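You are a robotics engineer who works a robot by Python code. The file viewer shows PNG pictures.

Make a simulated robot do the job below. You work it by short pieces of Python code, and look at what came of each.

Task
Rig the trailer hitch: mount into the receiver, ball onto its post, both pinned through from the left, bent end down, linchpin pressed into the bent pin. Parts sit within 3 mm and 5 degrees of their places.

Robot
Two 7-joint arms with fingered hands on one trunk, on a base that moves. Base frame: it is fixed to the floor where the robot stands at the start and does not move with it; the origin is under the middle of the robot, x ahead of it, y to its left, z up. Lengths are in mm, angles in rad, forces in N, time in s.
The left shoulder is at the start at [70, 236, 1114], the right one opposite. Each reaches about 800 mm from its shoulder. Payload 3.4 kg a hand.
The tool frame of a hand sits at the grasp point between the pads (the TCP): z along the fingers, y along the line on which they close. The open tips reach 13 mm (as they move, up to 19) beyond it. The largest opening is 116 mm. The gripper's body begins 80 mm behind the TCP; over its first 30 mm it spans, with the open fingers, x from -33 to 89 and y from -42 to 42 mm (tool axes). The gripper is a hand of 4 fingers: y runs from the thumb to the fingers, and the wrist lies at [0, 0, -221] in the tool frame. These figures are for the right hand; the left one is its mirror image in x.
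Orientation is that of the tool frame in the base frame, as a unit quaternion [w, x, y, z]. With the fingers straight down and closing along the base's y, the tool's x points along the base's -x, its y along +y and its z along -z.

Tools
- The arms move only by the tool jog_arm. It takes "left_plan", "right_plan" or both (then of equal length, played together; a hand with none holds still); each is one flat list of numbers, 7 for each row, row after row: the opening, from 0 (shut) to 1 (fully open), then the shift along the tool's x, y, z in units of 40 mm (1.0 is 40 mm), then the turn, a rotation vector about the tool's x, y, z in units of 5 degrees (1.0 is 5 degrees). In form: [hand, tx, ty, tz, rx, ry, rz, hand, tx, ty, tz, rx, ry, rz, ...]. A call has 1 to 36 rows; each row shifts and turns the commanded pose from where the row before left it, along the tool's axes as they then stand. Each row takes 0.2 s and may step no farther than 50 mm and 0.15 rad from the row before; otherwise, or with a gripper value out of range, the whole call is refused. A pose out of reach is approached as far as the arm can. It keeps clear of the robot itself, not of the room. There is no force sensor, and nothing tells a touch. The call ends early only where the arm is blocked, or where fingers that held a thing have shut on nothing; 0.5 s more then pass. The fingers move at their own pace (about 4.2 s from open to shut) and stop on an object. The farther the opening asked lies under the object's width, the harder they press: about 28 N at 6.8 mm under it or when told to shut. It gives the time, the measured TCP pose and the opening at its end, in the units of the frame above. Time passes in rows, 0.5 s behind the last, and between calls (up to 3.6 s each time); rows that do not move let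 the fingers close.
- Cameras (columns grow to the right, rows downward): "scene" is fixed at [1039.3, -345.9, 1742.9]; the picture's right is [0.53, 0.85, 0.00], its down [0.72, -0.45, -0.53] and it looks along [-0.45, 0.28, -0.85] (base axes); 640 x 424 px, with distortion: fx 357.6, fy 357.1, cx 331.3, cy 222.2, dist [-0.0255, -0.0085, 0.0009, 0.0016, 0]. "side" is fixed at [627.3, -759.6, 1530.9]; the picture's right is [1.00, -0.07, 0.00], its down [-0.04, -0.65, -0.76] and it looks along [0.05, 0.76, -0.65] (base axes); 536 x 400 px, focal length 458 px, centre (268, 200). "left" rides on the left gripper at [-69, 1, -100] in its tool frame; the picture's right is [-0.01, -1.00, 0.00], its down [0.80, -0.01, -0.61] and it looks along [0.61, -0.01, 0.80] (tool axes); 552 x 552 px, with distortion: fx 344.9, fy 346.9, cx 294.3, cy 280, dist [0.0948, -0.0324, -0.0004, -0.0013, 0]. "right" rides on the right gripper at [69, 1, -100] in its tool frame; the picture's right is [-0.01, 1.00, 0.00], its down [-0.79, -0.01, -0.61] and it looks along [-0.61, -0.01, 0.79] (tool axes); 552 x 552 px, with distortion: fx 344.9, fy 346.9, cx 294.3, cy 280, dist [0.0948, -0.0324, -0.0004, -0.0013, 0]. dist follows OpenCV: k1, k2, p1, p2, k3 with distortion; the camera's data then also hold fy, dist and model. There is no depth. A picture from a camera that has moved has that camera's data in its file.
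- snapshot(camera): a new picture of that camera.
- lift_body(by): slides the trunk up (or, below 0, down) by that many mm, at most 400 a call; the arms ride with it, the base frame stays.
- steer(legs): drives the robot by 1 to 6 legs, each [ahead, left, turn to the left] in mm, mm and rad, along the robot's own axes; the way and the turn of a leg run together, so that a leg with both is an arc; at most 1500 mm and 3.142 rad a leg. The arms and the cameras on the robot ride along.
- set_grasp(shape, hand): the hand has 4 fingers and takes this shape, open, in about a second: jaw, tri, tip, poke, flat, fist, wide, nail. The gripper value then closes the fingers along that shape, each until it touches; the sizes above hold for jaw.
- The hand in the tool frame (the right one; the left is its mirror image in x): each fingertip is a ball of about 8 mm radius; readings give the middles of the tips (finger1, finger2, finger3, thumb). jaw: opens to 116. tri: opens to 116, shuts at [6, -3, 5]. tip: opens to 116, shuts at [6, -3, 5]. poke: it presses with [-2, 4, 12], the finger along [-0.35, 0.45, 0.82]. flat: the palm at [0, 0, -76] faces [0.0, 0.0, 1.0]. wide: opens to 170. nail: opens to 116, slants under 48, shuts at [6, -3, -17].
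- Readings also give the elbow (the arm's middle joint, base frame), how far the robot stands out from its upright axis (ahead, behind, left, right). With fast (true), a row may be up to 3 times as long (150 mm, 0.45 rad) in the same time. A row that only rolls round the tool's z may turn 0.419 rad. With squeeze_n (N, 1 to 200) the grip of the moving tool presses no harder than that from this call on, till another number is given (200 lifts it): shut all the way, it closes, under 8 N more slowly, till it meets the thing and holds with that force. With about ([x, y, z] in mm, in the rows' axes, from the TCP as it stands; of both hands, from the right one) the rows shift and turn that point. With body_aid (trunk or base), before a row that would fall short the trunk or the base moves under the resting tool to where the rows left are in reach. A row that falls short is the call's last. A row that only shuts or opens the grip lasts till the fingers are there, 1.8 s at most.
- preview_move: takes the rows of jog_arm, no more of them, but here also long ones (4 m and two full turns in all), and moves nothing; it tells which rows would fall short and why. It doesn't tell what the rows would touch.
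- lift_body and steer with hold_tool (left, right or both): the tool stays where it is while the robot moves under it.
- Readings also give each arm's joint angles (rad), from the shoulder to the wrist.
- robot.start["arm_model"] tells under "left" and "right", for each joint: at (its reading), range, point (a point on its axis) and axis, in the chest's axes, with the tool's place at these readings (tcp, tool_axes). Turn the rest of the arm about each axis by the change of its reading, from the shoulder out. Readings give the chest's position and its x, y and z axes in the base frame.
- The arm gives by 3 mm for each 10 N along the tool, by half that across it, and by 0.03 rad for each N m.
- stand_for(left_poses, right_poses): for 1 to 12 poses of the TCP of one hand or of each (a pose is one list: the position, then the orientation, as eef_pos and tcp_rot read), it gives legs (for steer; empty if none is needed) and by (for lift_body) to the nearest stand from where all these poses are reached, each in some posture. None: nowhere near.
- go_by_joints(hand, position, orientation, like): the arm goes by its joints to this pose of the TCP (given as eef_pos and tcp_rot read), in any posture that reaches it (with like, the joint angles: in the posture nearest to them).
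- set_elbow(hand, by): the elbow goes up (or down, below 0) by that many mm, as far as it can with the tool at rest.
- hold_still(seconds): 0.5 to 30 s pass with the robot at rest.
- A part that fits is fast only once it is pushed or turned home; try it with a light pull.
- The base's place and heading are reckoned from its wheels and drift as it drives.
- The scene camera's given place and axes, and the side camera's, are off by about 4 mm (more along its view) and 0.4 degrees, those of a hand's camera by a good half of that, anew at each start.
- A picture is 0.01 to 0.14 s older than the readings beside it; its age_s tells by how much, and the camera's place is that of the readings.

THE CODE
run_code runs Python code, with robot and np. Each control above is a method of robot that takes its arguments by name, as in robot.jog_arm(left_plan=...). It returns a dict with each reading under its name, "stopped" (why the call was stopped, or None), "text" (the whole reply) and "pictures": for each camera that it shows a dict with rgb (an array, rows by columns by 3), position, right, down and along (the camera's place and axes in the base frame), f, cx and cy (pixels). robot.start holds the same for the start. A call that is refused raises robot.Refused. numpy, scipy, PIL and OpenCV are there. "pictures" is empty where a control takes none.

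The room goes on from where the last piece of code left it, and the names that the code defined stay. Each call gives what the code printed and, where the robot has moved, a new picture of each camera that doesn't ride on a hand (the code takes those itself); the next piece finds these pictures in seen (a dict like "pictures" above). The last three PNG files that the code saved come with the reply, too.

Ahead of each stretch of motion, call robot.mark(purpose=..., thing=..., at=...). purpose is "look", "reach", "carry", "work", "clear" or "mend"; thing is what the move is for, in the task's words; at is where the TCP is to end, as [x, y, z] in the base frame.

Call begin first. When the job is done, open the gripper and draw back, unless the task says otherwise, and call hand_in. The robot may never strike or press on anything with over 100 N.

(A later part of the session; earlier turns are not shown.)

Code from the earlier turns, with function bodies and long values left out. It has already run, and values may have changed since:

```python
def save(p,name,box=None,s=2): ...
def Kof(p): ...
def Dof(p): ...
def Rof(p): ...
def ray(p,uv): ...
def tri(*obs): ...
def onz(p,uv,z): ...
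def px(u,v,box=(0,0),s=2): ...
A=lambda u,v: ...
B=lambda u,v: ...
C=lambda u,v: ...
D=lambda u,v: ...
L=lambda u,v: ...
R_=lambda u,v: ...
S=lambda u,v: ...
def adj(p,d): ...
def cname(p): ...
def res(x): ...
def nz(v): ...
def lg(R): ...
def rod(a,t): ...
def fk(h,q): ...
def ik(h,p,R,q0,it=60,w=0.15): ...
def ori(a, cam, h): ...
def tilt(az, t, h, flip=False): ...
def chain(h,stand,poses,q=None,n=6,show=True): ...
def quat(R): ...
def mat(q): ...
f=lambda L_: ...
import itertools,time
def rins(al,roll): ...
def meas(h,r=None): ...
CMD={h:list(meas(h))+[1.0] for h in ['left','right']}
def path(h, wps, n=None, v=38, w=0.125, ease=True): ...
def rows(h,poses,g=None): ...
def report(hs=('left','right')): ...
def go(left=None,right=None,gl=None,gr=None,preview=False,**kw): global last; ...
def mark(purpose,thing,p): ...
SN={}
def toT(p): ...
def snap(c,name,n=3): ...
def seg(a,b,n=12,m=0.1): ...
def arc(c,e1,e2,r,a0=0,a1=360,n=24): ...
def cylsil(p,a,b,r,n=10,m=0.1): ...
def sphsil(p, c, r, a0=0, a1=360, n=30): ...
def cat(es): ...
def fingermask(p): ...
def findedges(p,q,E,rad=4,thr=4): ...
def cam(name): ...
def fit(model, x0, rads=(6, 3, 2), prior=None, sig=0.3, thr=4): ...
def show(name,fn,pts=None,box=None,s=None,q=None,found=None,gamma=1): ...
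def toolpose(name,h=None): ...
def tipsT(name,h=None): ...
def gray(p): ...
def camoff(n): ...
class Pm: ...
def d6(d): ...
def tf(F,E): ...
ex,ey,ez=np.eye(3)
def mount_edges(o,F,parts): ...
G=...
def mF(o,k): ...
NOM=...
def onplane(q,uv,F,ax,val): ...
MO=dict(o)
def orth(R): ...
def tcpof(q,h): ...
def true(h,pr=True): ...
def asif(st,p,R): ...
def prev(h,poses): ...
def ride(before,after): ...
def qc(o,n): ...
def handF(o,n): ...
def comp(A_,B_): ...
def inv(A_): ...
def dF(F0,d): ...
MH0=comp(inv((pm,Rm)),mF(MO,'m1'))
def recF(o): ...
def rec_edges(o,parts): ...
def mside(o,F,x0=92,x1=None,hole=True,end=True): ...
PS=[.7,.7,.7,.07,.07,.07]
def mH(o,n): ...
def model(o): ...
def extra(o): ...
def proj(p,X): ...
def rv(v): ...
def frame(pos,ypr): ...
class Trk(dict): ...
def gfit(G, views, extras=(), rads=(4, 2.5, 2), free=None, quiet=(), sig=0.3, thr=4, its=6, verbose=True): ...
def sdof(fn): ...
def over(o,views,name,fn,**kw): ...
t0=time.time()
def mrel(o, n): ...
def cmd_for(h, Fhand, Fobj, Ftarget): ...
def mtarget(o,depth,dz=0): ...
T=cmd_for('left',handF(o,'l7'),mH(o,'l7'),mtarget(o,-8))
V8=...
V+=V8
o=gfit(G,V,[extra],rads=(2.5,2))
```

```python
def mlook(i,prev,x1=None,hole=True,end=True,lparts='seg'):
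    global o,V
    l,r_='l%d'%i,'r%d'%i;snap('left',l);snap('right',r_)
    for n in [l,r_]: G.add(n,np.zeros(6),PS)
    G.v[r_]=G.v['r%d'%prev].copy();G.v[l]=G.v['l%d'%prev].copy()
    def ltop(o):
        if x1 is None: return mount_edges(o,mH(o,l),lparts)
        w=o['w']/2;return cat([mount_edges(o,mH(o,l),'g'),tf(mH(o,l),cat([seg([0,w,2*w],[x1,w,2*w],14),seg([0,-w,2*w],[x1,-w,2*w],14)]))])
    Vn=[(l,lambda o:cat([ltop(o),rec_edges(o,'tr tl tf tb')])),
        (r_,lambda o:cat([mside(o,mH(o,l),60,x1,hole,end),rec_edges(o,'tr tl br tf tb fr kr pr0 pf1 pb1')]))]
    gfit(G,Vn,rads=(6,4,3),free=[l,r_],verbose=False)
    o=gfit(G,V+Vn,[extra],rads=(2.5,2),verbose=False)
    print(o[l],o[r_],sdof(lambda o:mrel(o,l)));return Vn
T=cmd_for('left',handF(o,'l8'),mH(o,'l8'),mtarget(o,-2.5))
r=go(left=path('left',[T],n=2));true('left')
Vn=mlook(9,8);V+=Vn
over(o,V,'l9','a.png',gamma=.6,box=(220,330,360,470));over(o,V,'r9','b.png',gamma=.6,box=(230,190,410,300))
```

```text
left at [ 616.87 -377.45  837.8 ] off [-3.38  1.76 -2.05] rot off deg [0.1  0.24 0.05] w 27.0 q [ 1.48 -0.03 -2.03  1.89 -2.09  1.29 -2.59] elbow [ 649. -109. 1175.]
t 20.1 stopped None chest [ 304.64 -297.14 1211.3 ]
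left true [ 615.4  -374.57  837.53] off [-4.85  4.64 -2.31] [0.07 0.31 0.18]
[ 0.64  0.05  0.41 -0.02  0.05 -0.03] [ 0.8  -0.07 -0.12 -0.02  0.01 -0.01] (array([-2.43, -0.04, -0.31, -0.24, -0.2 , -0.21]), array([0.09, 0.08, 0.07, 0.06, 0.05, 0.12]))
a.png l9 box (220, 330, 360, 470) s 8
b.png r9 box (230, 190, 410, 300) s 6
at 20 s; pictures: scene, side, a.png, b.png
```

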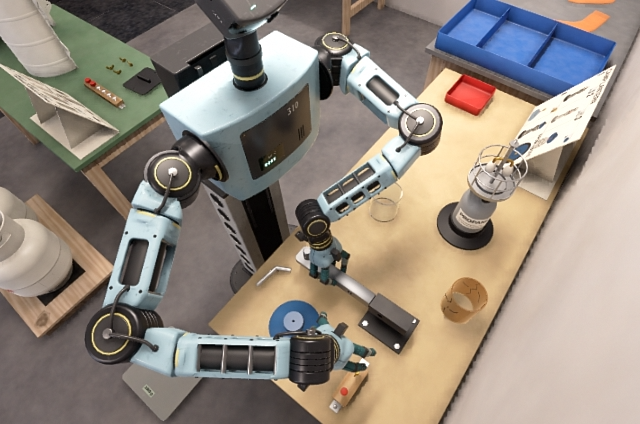

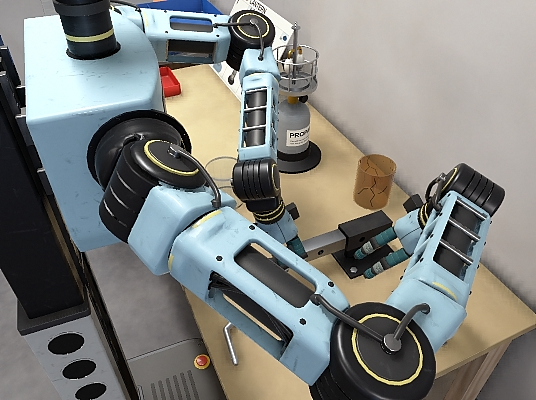

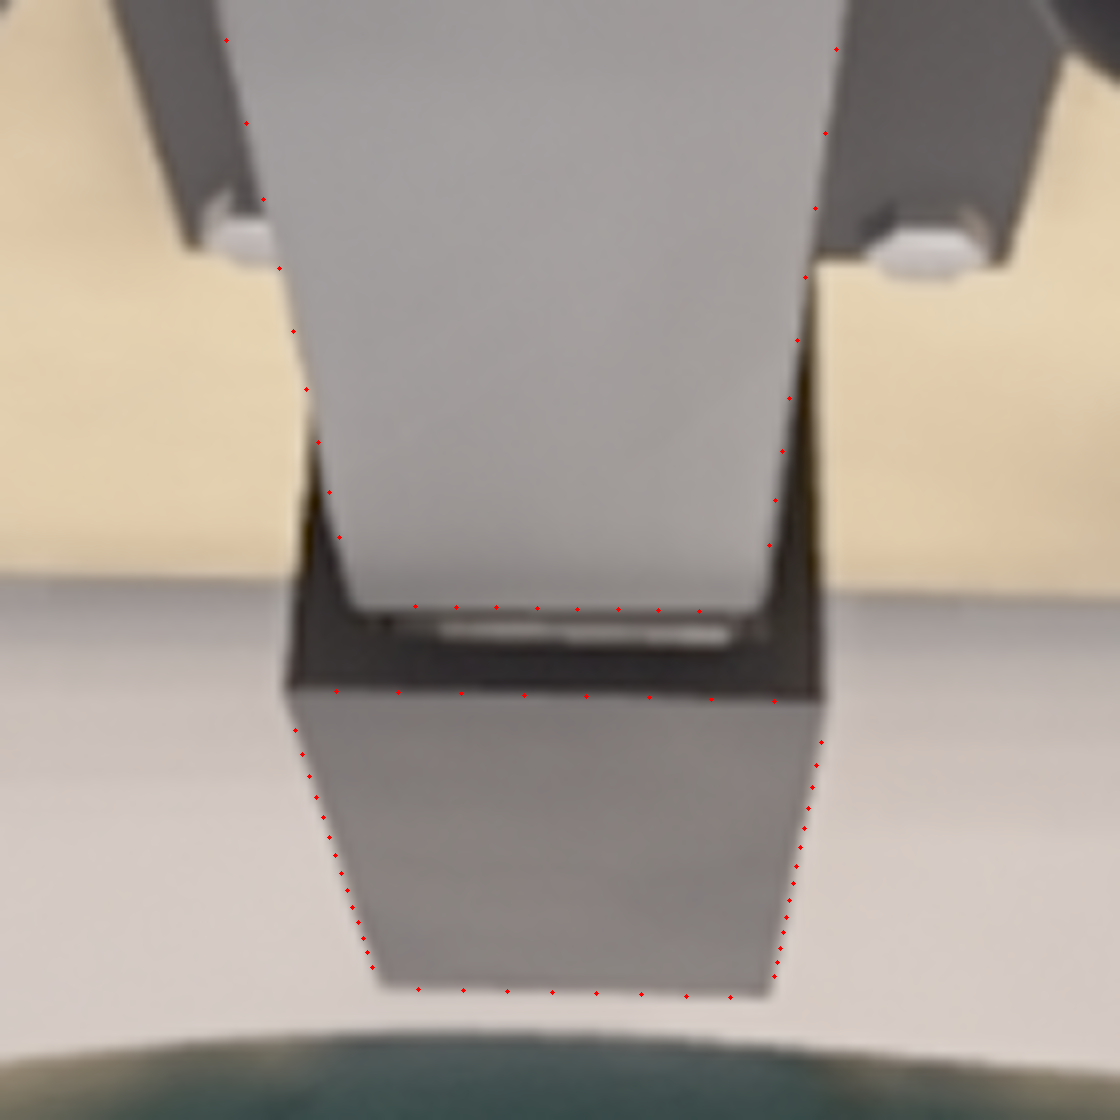

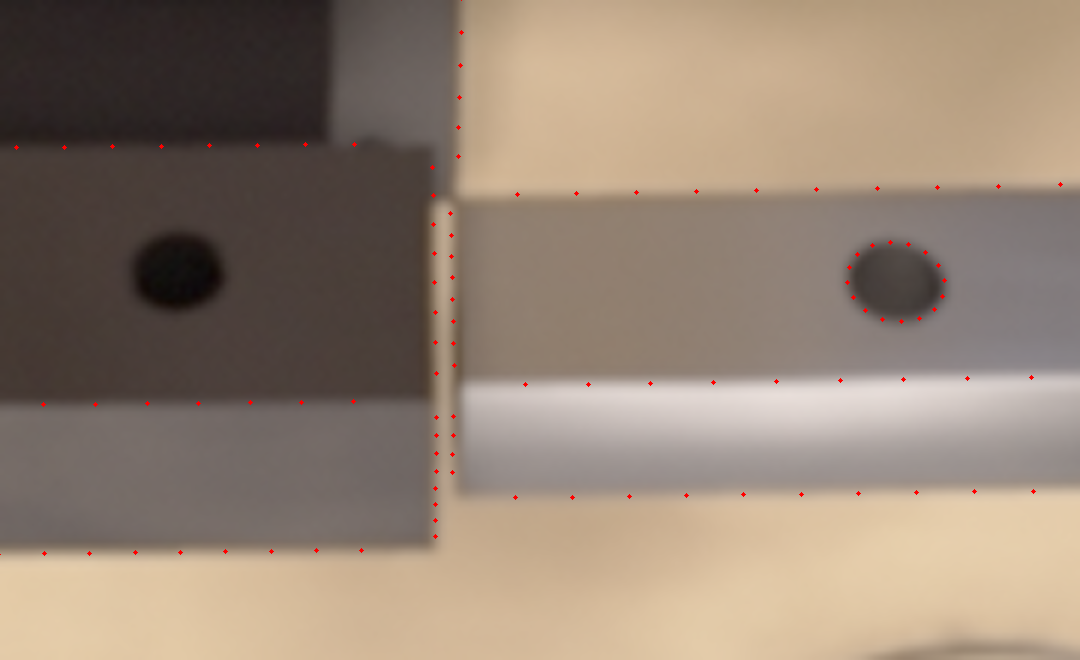

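```python
ax=recF(o)[1][:,0]
mark('work','mount',CMD['left'][0]+ax*98)
T=(CMD['left'][0]+ax*9+[0,0,0.3],CMD['left'][1])
r=go(left=path('left',[T],n=3,ease=False));true('left')
Vn=mlook(10,9,x1=140,end=False)
over(o,Vn,'l10','a.png',gamma=.6,box=(220,330,360,470));over(o,Vn,'r10','b.png',gamma=.6,box=(230,190,410,300))
go(left=path('left',[(CMD['left'][0]+ax*92,CMD['left'][1])],n=10),preview=True);
```

```text
left at [ 624.89 -375.48  840.2 ] off [-4.36  3.65  0.05] rot off deg [0.09 0.25 0.16] w 26.9 q [ 1.49 -0.02 -2.02  1.87 -2.08  1.28 -2.62] elbow [ 651. -105. 1177.]
t 21.2 stopped None chest [ 304.67 -297.05 1211.3 ]
left true [ 624.98 -374.06  839.46] off [-4.27  5.06 -0.68] [0.17 0.35 0.23]
[ 0.01 -0.61  0.68 -0.05 -0.    0.  ] [ 0.34  0.09  0.01 -0.    0.06  0.02] (array([ 7.05, -0.39,  0.84, -0.23, -0.21, -0.09]), array([0.13, 0.07, 0.06, 0.06, 0.05, 0.12]))
a.png l10 box (220, 330, 360, 470) s 8
b.png r10 box (230, 190, 410, 300) s 6
10 rows: every row is in reach
left fingertips at the last pose, as now bent (base frame): [[796.0, -122.0, 831.0], [830.0, -109.0, 842.0], [815.0, -71.0, 841.0], [781.0, -84.0, 830.0]]
at 21 s; pictures: scene, side, a.png, b.png
```

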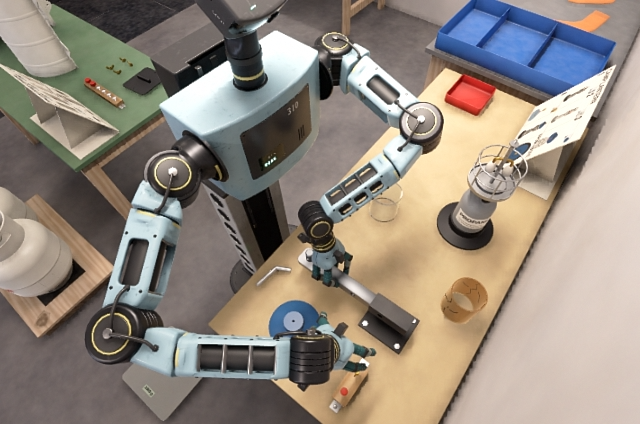

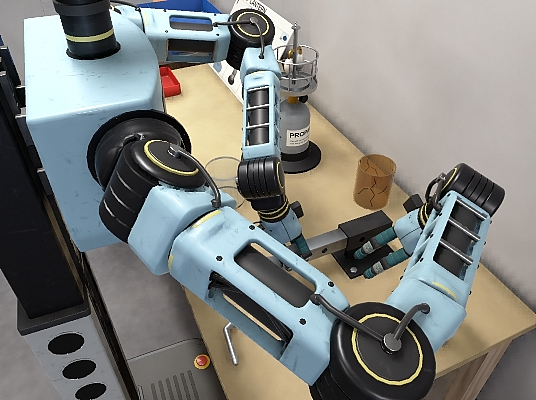

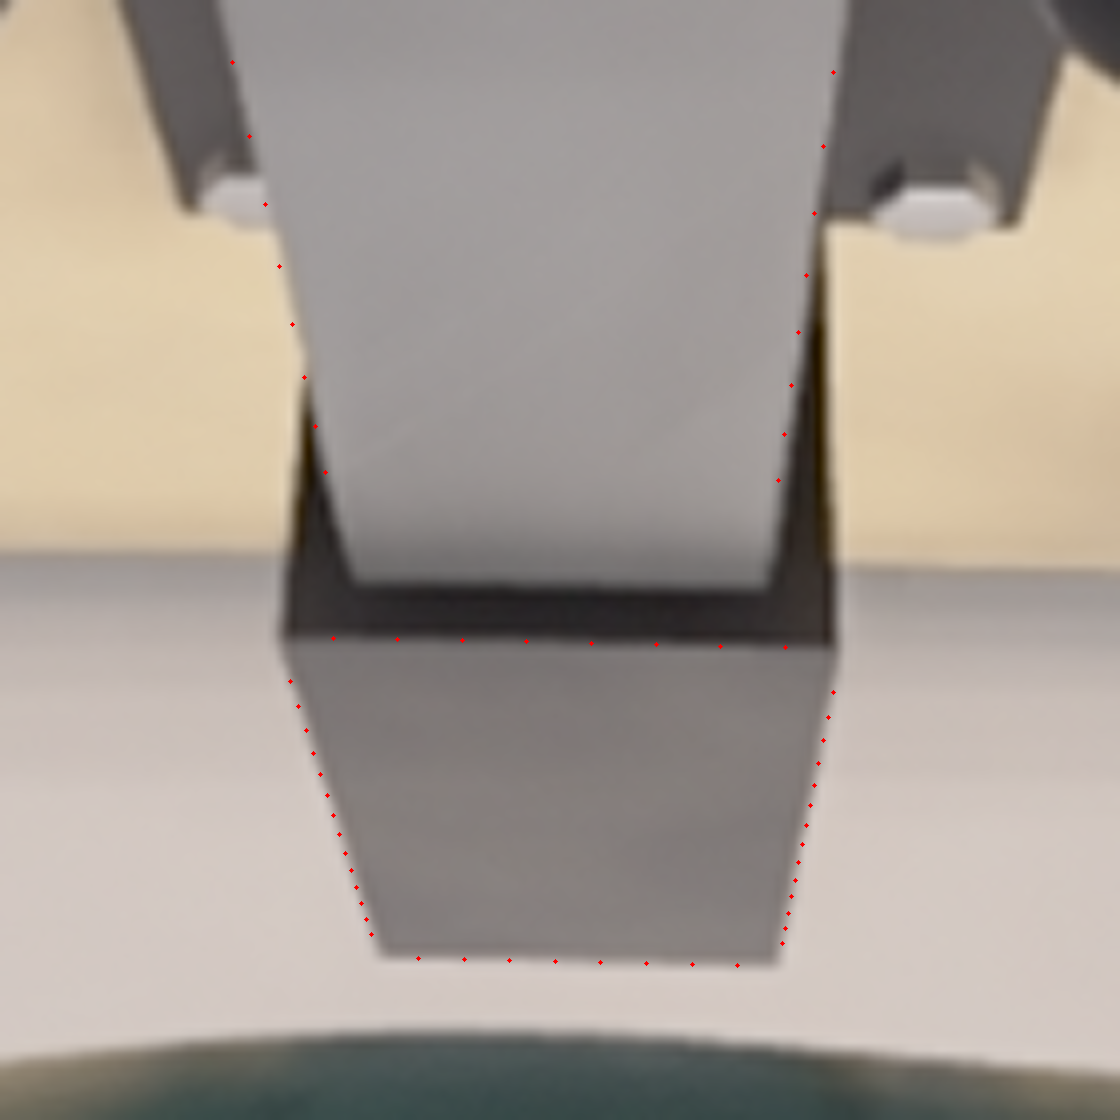

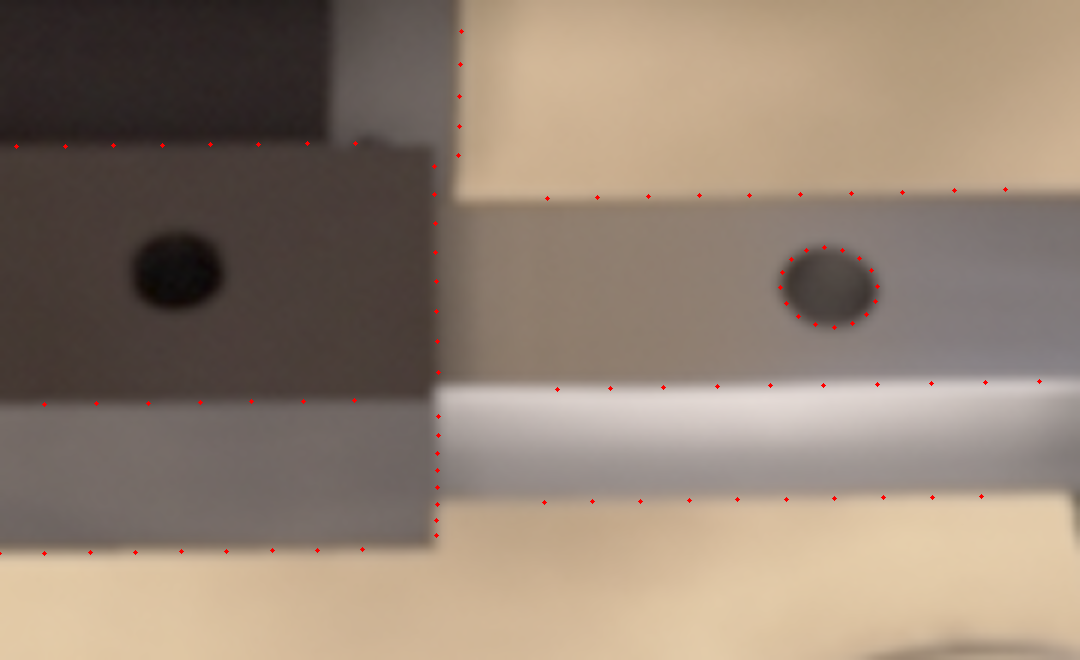

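```python
V+=Vn
print(o['L']-o['mx']+o['hx'])
T=cmd_for('left',handF(o,'l10'),mH(o,'l10'),mtarget(o,91.5,-0.2))
r=go(left=path('left',[T],n=9));true('left')
def mlook2(i,prev):
    global o
    l,r_='l%d'%i,'r%d'%i;snap('left',l);snap('right',r_,n=6)
    for n in [l,r_]: G.add(n,np.zeros(6),PS)
    G.v[r_]=G.v['r%d'%prev].copy();G.v[l]=G.v['l%d'%prev].copy()
    def ltop(o):
        w=o['w']/2;return cat([mount_edges(o,mH(o,l),'g'),tf(mH(o,l),cat([seg([0,w,2*w],[58,w,2*w],14),seg([0,-w,2*w],[58,-w,2*w],14)]))])
    Vn=[(l,lambda o:cat([ltop(o),rec_edges(o,'tr tl tf tb')])),(r_,lambda o:rec_edges(o,'tr tl br tf tb fr kr pr0 pf1 pb1'))]
    gfit(G,Vn,rads=(6,4,3),free=[l,r_],verbose=False)
    o=gfit(G,V+Vn,[extra],rads=(2.5,2),verbose=False)
    print(o[l],o[r_],sdof(lambda o:mrel(o,l)),'want',o['L']-o['mx']+o['hx']);return Vn
Vn=mlook2(11,10)
over(o,Vn,'l11','a.png',gamma=.6,box=(0,0,552,552))
w=o['w']/2
show('r11','b.png',np.vstack([tf(mH(o,'l11'),arc([o['mx'],-w,w],ex,ez,o['mr'],n=16))[0],mount_edges(o,mH(o,'l11'),'fgtp')[0]]),q=qc(o,'r11'),gamma=.5,box=(220,170,480,330))
show('r11','c.png',tf(mH(o,'l11'),arc([o['mx'],-w,w],ex,ez,o['mr'],n=16))[0],q=qc(o,'r11'),gamma=.4)
```

```text
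95.84858892182166
left at [ 709.83 -374.9   839.6 ] off [-3.88  3.58  0.02] rot off deg [0.23 0.35 0.3 ] w 26.9 q [ 1.5   0.03 -2.    1.65 -1.99  1.18 -2.88] elbow [ 651.  -93. 1183.]
t 23.5 stopped None chest [ 305.01 -297.29 1211.3 ]
left true [ 710.23 -373.95  838.42] off [-3.48  4.53 -1.15] [0.26 0.35 0.36]
[ 0.93 -0.62 -0.55  0.03  0.04 -0.02] [ 0.37 -0.16 -0.09 -0.01  0.02 -0.01] (array([90.94,  1.12, -0.28,  0.21,  0.11,  0.07]), array([0.31, 0.07, 0.11, 0.05, 0.05, 0.12])) want 95.87335701984051
a.png l11 box (0, 0, 552, 552) s 2
b.png r11 box (220, 170, 480, 330) s 4
c.png r11 box (238, 212, 293, 265) s 20
at 23 s; pictures: scene, side, a.png, b.png, c.png
```

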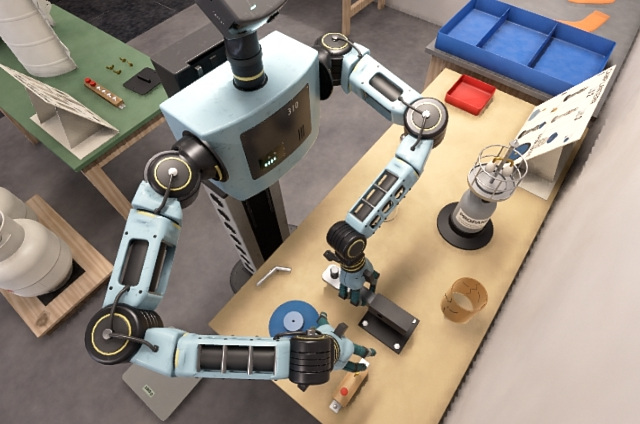

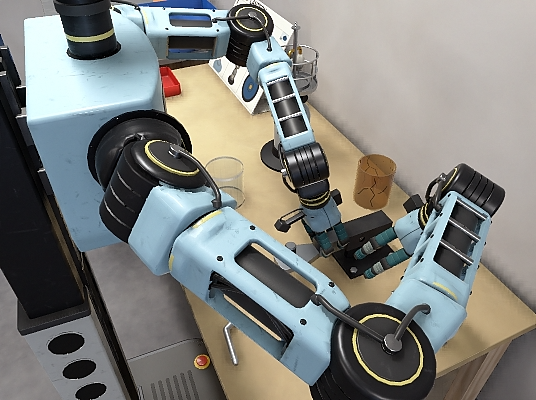

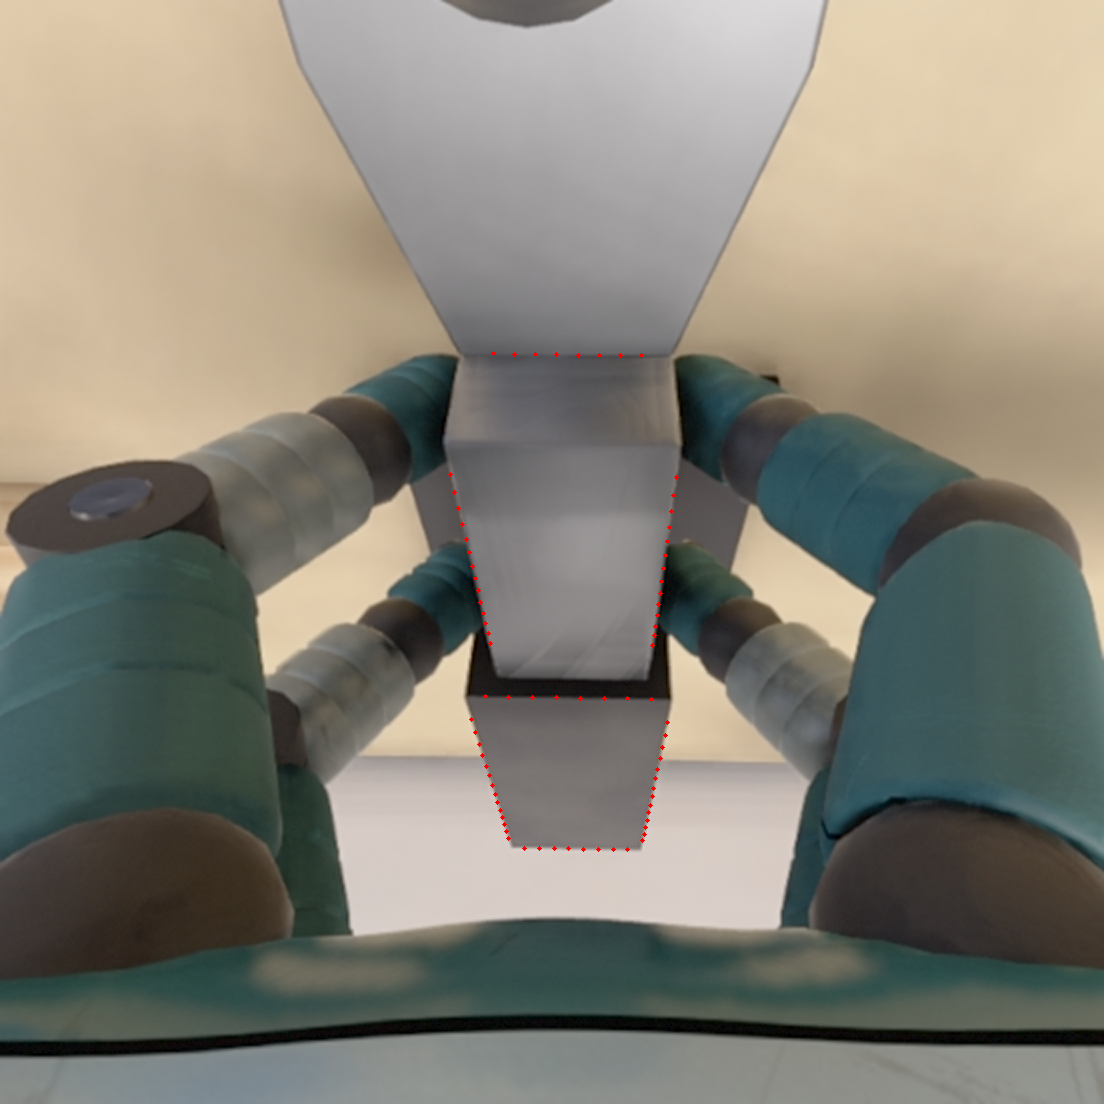

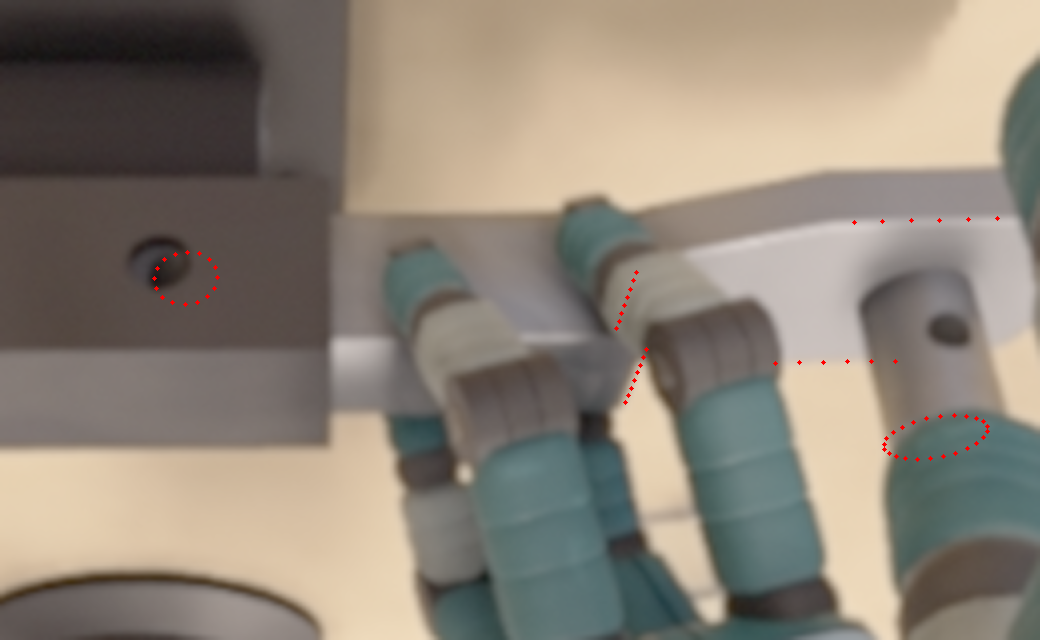

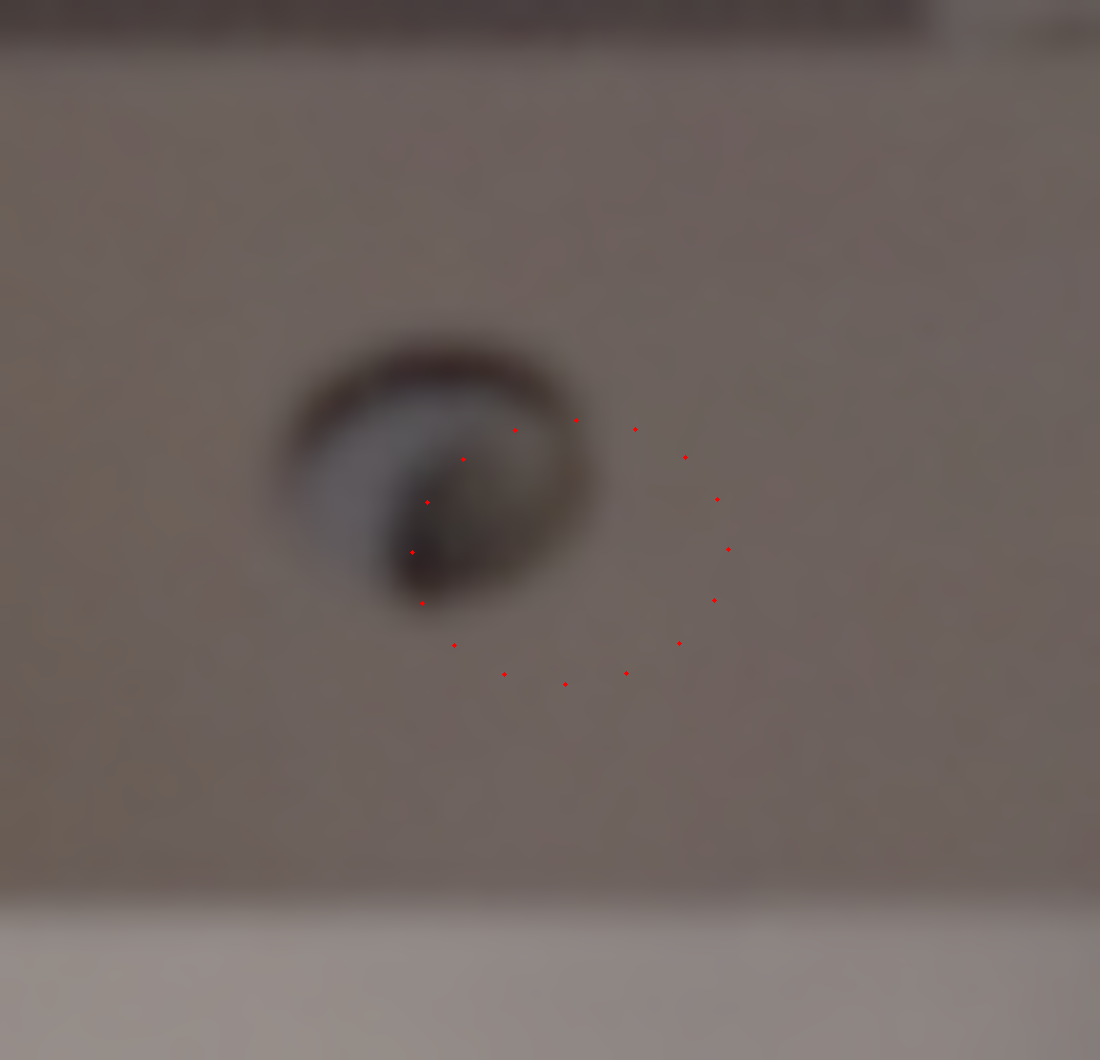

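```python
def mR(o,k):
    # mount seated in the receiver; parameters: offset of its hole from the receiver's hole, yaw, pitch, roll
    return comp(comp(recF(o),frame(o[k][:3]+[o['hx'],0,0],o[k][3:])),(np.array([-o['mx'],0,-o['w']/2]),np.eye(3)))
G.add('pr',11.0,1);G.add('ph',29,4);G.add('phr',4.3,1)
def posthole(o,F,side,n=16):
    t=np.linspace(0,2*np.pi,n,endpoint=False)
    f=lambda t:np.c_[-o['a']+o['phr']*np.cos(t),side*np.sqrt(o['pr']**2-(o['phr']*np.cos(t))**2),o['ph']+o['phr']*np.sin(t)]
    return tf(F,(f(t),(f(t+.01)-f(t))*25))
def postsil(o,F,n,z0=14,z1=40): return cat(cylsil(qc(o,n),F[0]+F[1]@[-o['a'],0,z0],F[0]+F[1]@[-o['a'],0,z1],o['pr'],8))
def tongue_r(o,F): return tf(F,cat([seg([-38,-o['W']/2,0],[-62,-o['W']/2,0],6),seg([-38,-o['W']/2,o['t']],[-62,-o['W']/2,o['t']],6)]))
def views_in(l,r_,k,harc):
    def f(o):
        w=o['w']/2;F=mR(o,k);return cat([mount_edges(o,F,'g'),tf(F,cat([seg([0,w,2*w],[55,w,2*w],14),seg([0,-w,2*w],[55,-w,2*w],14)])),rec_edges(o,'tr tl tf tb')])
    def g(o):
        w=o['w']/2;F=mR(o,k);return cat([rec_edges(o,'tr tl br tb fr kr pr0 pf1 pb1'),tf(F,seg([20,-w,0],[52,-w,0],8)),tongue_r(o,F),postsil(o,F,r_),posthole(o,F,-1)]+([tf(F,arc([o['mx'],-w,w],ex,ez,o['mr'],*harc,n=10))] if harc else []))
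    return [(l,f),(r_,g)]
G.add('k11',[-4.2,0.5,0,0,0,0],[3,.7,.7,1,1,1],[-4,0,0,0,0,0])
Vn=views_in('l11','r11','k11',(-45,5))
gfit(G,Vn,rads=(5,3),free=['k11','pr','ph','phr','l11','r11'])
o=gfit(G,V+Vn,[extra],rads=(2.5,2),quiet=[k for k in G.v if k not in('k11','pr','ph','phr','a','hx','mx')])
over(o,Vn,'r11','a.png',gamma=.5,box=(240,200,490,300))
```

```text
l11 79/80 0.16; r11 159/162 0.17
pr 11.2±[0.06]; ph 28.4±[0.15]; phr 4.04±[0.07]; k11 [-6.36  0.77  0.41  0.39  0.15 -0.19]±[0.11 0.13 0.18 0.09 0.13 0.34]
left0 76/94 0.23; l1 56/70 0.23; l2 94/100 0.15; l3 52/52 0.13; scene0 44/44 0.21; side0 43/44 0.05; l7 78/82 0.15; r7 182/182 0.13; l6 79/84 0.12; r6 58/58 0.21; side0 54/54 0.04; scene0 44/44 0.12; right0 62/64 0.21; l8 87/88 0.15; r8 182/182 0.14; l9 88/88 0.12; r9 166/166 0.12; l10 80/80 0.11; r10 154/154 0.12; l11 79/80 0.10; r11 158/162 0.11
a 60.71±[0.18]; hx 34.9±[0.1]; mx 94.71±[0.2]; pr 11.21±[0.06]; ph 28.74±[0.16]; phr 4.08±[0.06]; k11 [-3.88  0.68  0.03  0.17 -0.19 -0.29]±[0.14 0.13 0.17 0.09 0.12 0.34]
a.png r11 box (240, 200, 490, 300) s 4
at 23 s; pictures: a.png
```

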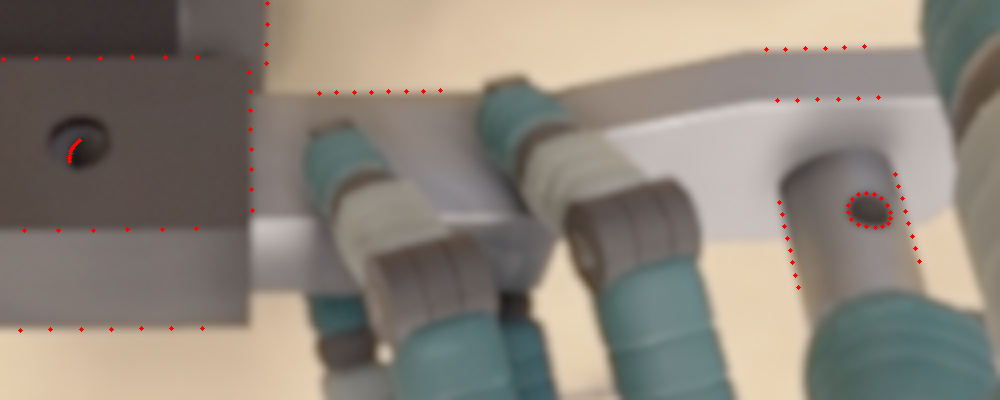

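```python
V+=Vn
T=(CMD['left'][0]+ax*4.1+[0,-0.5,-0.5],CMD['left'][1])
r=go(left=path('left',[T],n=2,ease=False));true('left')
def inlook(i,prev,dx,harc=(215,325),left=True):
    global o
    l,r_,k='l%d'%i,'r%d'%i,'k%d'%i;snap('left',l);snap('right',r_,n=6)
    for n in [l,r_]: G.add(n,np.zeros(6),PS)
    G.v[r_]=G.v['r%d'%prev].copy();G.v[l]=G.v['l%d'%prev].copy()
    G.add(k,G.v['k%d'%prev]+[dx,0,0,0,0,0],[3,.7,.7,1,1,1],np.zeros(6))
    Vn=views_in(l,r_,k,harc)[0 if left else 1:]
    gfit(G,Vn,rads=(5,3),free=[k,l,r_],verbose=False)
    o=gfit(G,V+Vn,[extra],rads=(2.5,2),verbose=False);print(k,sdof(lambda o:o[k]),o[l],o[r_]);return Vn
Vn=inlook(12,11,4.1);print(o['k11'])
over(o,Vn,'r12','a.png',gamma=.5,box=(240,200,490,300))
show('r12','b.png',np.vstack([tf(mR(o,'k12'),arc([o['mx'],-w,w],ex,ez,o['mr'],n=16))[0],rec_edges(o,'hr')[0]]),q=qc(o,'r12'),gamma=.4)
```

```text
left at [ 713.66 -375.82  838.7 ] off [-4.16  3.12 -0.38] rot off deg [0.08 0.36 0.53] w 26.9 q [ 1.5   0.02 -2.    1.63 -1.98  1.17 -2.9 ] elbow [ 651.  -96. 1180.]
t 24.5 stopped None chest [ 305.08 -297.1  1211.3 ]
left true [ 712.42 -373.68  839.02] off [-5.4   5.27 -0.06] [0.23 0.36 0.46]
k12 (array([ 0.31,  0.4 , -0.24,  0.32,  0.04, -0.15]), array([0.15, 0.13, 0.14, 0.09, 0.1 , 0.34])) [ 0.05  0.13  1.64 -0.04  0.01  0.02] [ 0.36 -0.09  0.09  0.    0.02  0.01]
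[-3.8   0.69 -0.08  0.17 -0.13 -0.22]
a.png r12 box (240, 200, 490, 300) s 4
b.png r12 box (231, 208, 287, 265) s 20
at 24 s; pictures: scene, side, a.png, b.png
```

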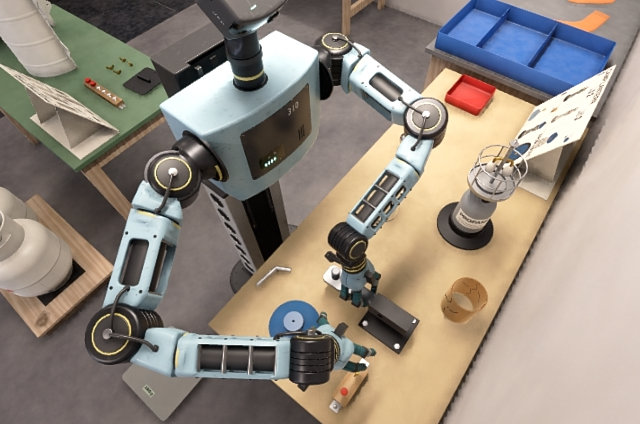

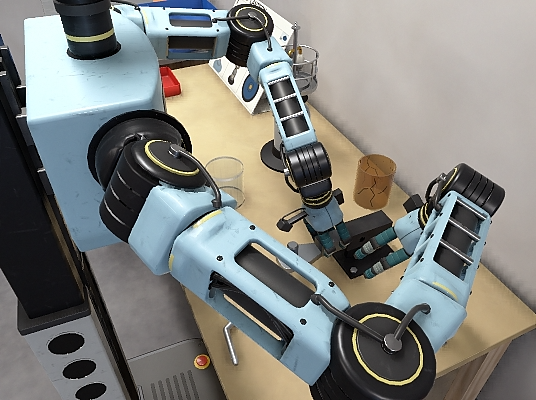

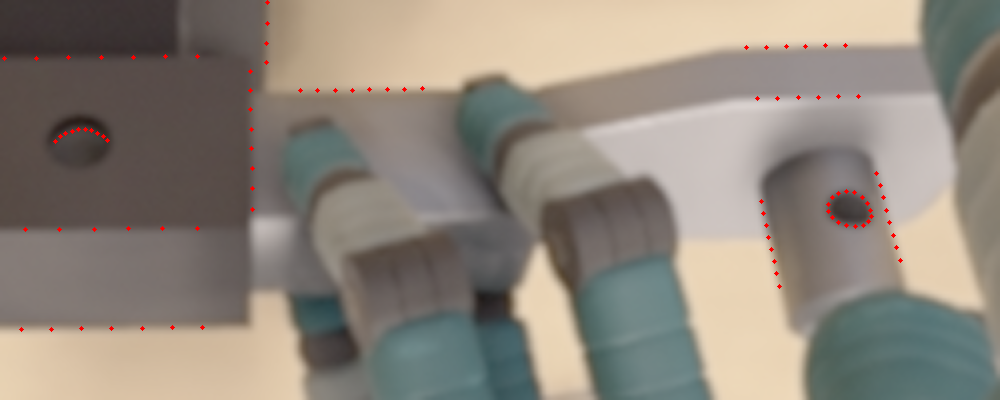

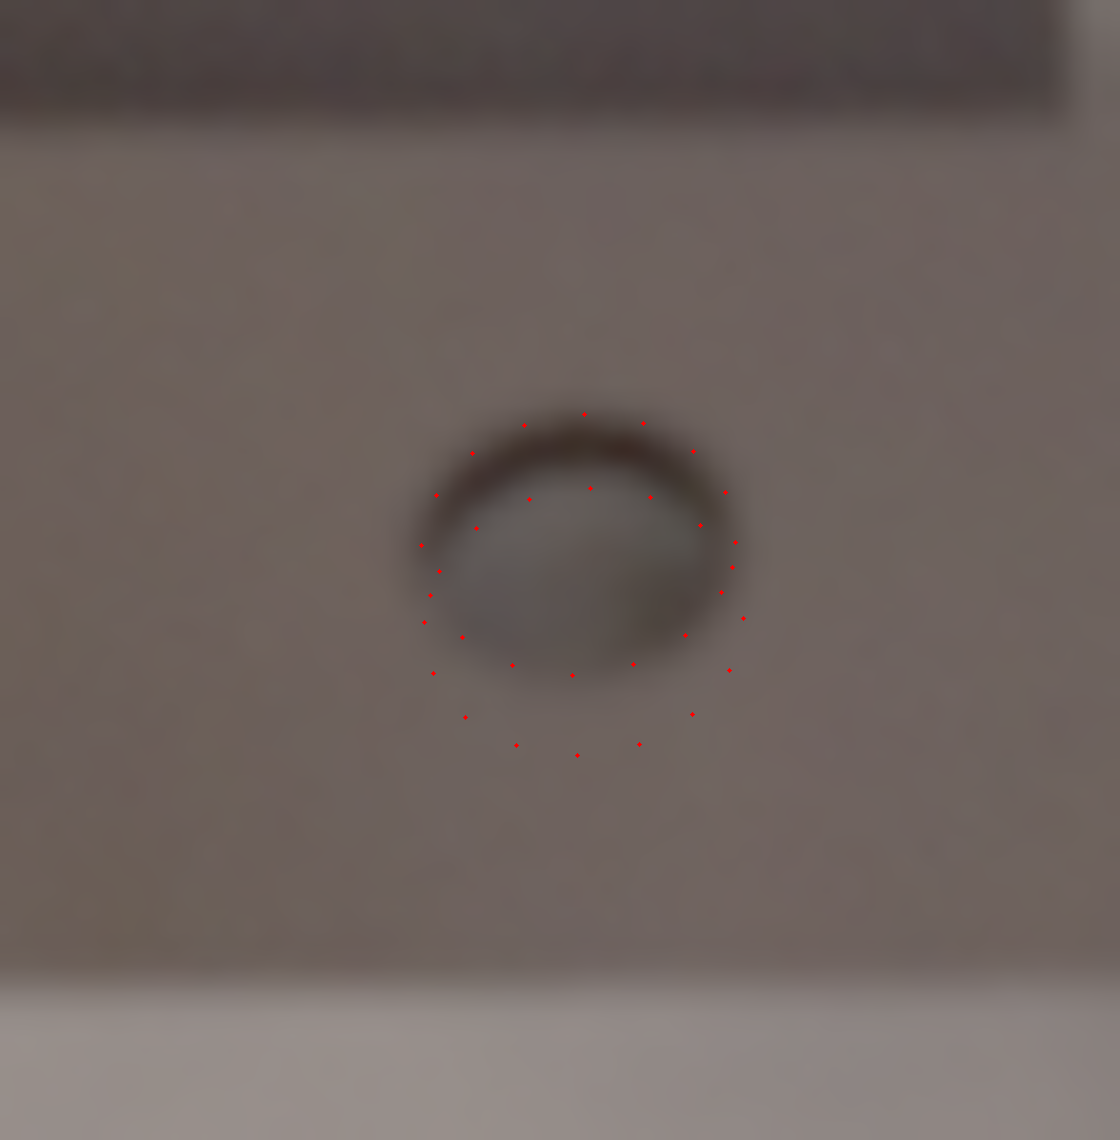

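```python
V+=Vn
mark('clear','mount',CMD['left'][0]+[-15,0,70])
r=go(left=[tuple(CMD['left'][:2])]*3,gl=0.5);true('left')
Vn=inlook(13,12,0,harc=None);V+=Vn
show('r13','a.png',np.vstack([tf(mR(o,'k13'),arc([o['mx'],-w,w],ex,ez,o['mr'],n=16))[0],rec_edges(o,'hr')[0]]),q=qc(o,'r13'),gamma=.4,s=10)
print(o['bh'],o['zt'])
print(tri((qc(o,'left0'),px(885,850,(20,0),5)),(qc(o,'side0'),px(401,368,(125,100),10)),(qc(o,'scene0'),px(374,310,(360,100),8))))
show('l2','b.png',box=(440,110,552,260));show('r6','c.png',box=(285,315,345,385))
```

```text
left at [ 711.8  -375.65  839.1 ] off [-6.02  3.3   0.02] rot off deg [0.08 0.36 0.53] w 57.6 q [ 1.5   0.02 -2.    1.63 -1.98  1.17 -2.9 ] elbow [ 651.  -96. 1180.]
t 26.0 stopped None chest [ 302.68 -297.79 1212.2 ]
left true [ 711.97 -374.36  838.72] off [-5.84  4.59 -0.35] [0.23 0.35 0.6 ]
k13 (array([ 0.03, -0.07,  0.59,  0.39, -0.91,  0.36]), array([0.17, 0.14, 0.21, 0.09, 0.14, 0.39])) [ 0.55 -0.22  0.72  0.01 -0.05  0.06] [-0.52  0.93 -0.37 -0.06 -0.   -0.04]
a.png r13 box (230, 207, 286, 265) s 10
[524.39 185.46 771.41] 759.2469856278076
(array([509.74, 192.37, 815.63]), array([1.48, 0.95, 1.71]))
b.png l2 box (440, 110, 552, 260) s 7
c.png r6 box (285, 315, 345, 385) s 16
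at 26 s; pictures: scene, side, a.png, b.png, c.png
```

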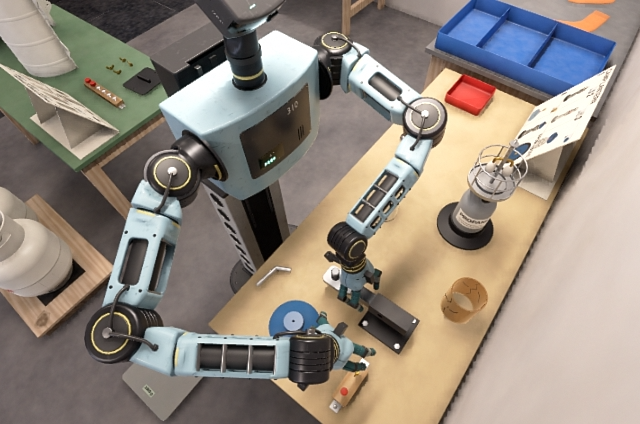

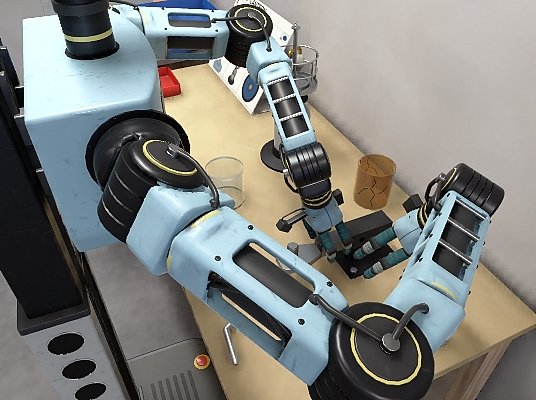

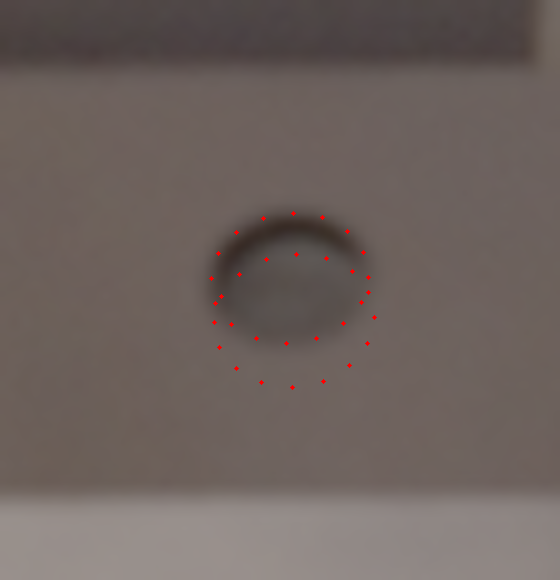

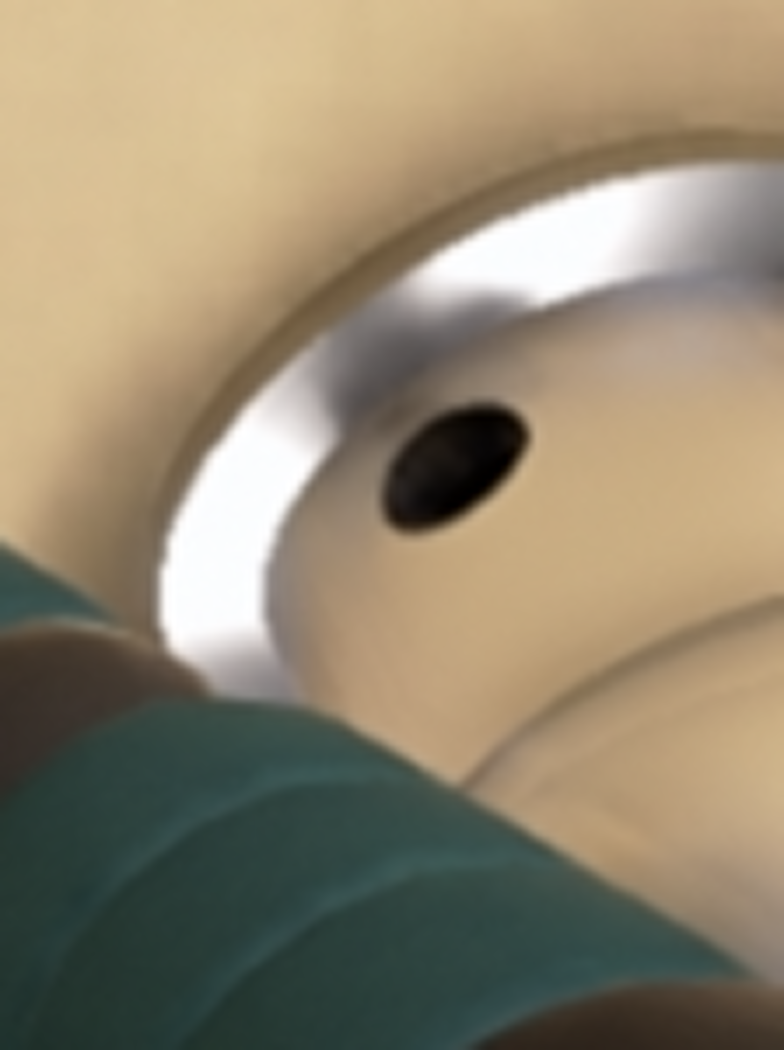

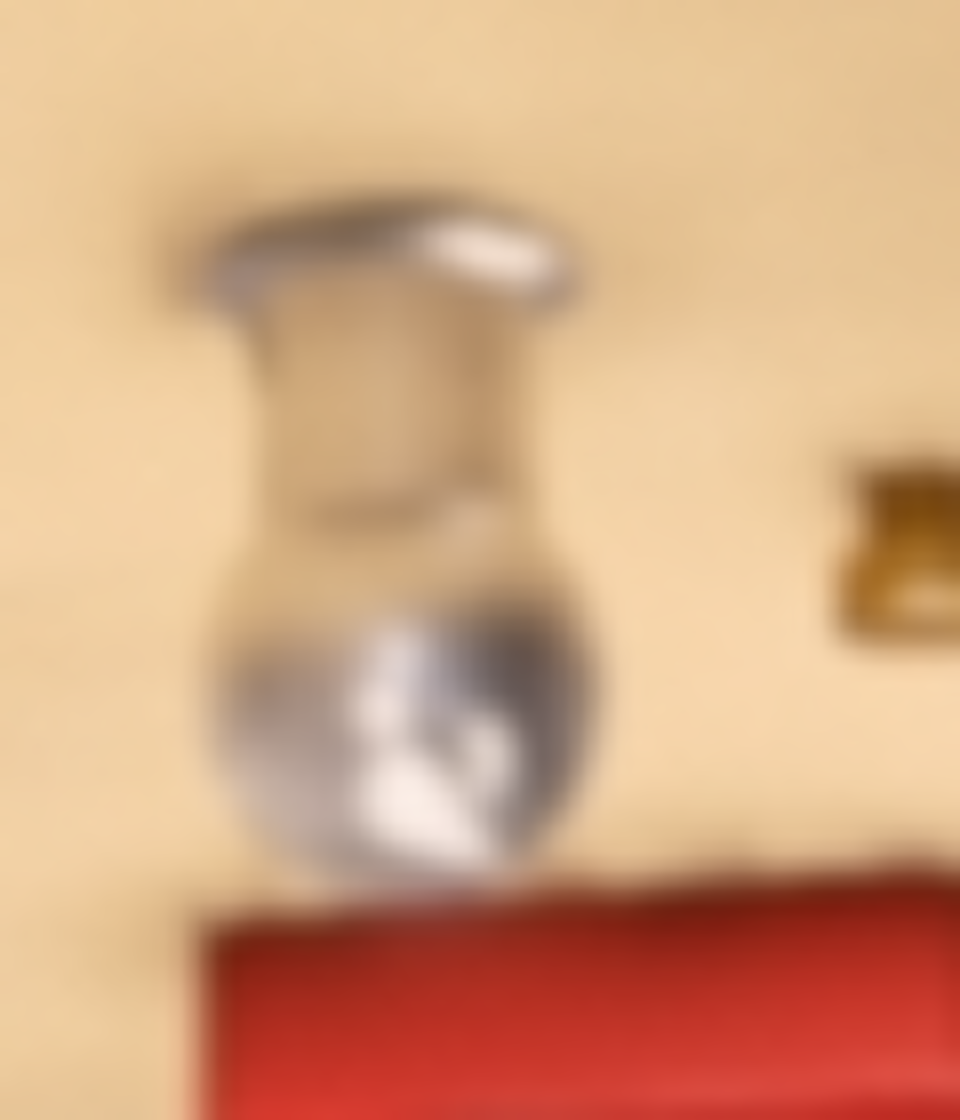

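```python
def sync(h,n): CMD[h][0],CMD[h][1]=handF(o,n)[0],orth(handF(o,n)[1])
sync('left','l13');sync('right','r13')
Rb=tilt(153,0,'left');pb=np.array([509.7,192.4,818])
p0,R0=CMD['left'][:2]
a=path('left',[(p0+[-10,0,48],R0),([690,-290,920],tilt(30,12,'left')),([650,-50,925],tilt(90,6,'left')),(pb+[10,-12,85],tilt(149,0,'left')),(pb+[0,0,55],Rb)],v=40,w=0.125)
r=go(left=a,preview=True)
if 'every row' in r['text']:
    mark('reach','ball',pb)
    r=go(left=a);true('left');snap('left','l14');snap('right','r14',6);save(SN['l14'],'a.png');show('r14','b.png',box=(230,170,500,330),gamma=.6)
```

```text
26 rows: every row is in reach
left fingertips at the last pose, as now bent (base frame): [[435.0, 395.0, 866.0], [397.0, 400.0, 866.0], [389.0, 327.0, 867.0], [427.0, 322.0, 867.0]]
left at [512.79 191.7  870.7 ] off [ 3.09 -0.7  -2.3 ] rot off deg [-0.05 -0.1  -0.22] w 57.6 q [ 1.67  2.33 -2.04  2.22 -1.87  1.29 -2.06] elbow [ 223.  162. 1184.]
t 32.5 stopped None chest [ 301.5  -294.99 1213.6 ]
left true [513.04 191.21 871.55] off [ 3.34 -1.19 -1.45] [-0.15 -0.06 -0.1 ]
b.png r14 box (230, 170, 500, 330) s 4
at 33 s; pictures: scene, side, a.png, b.png
```

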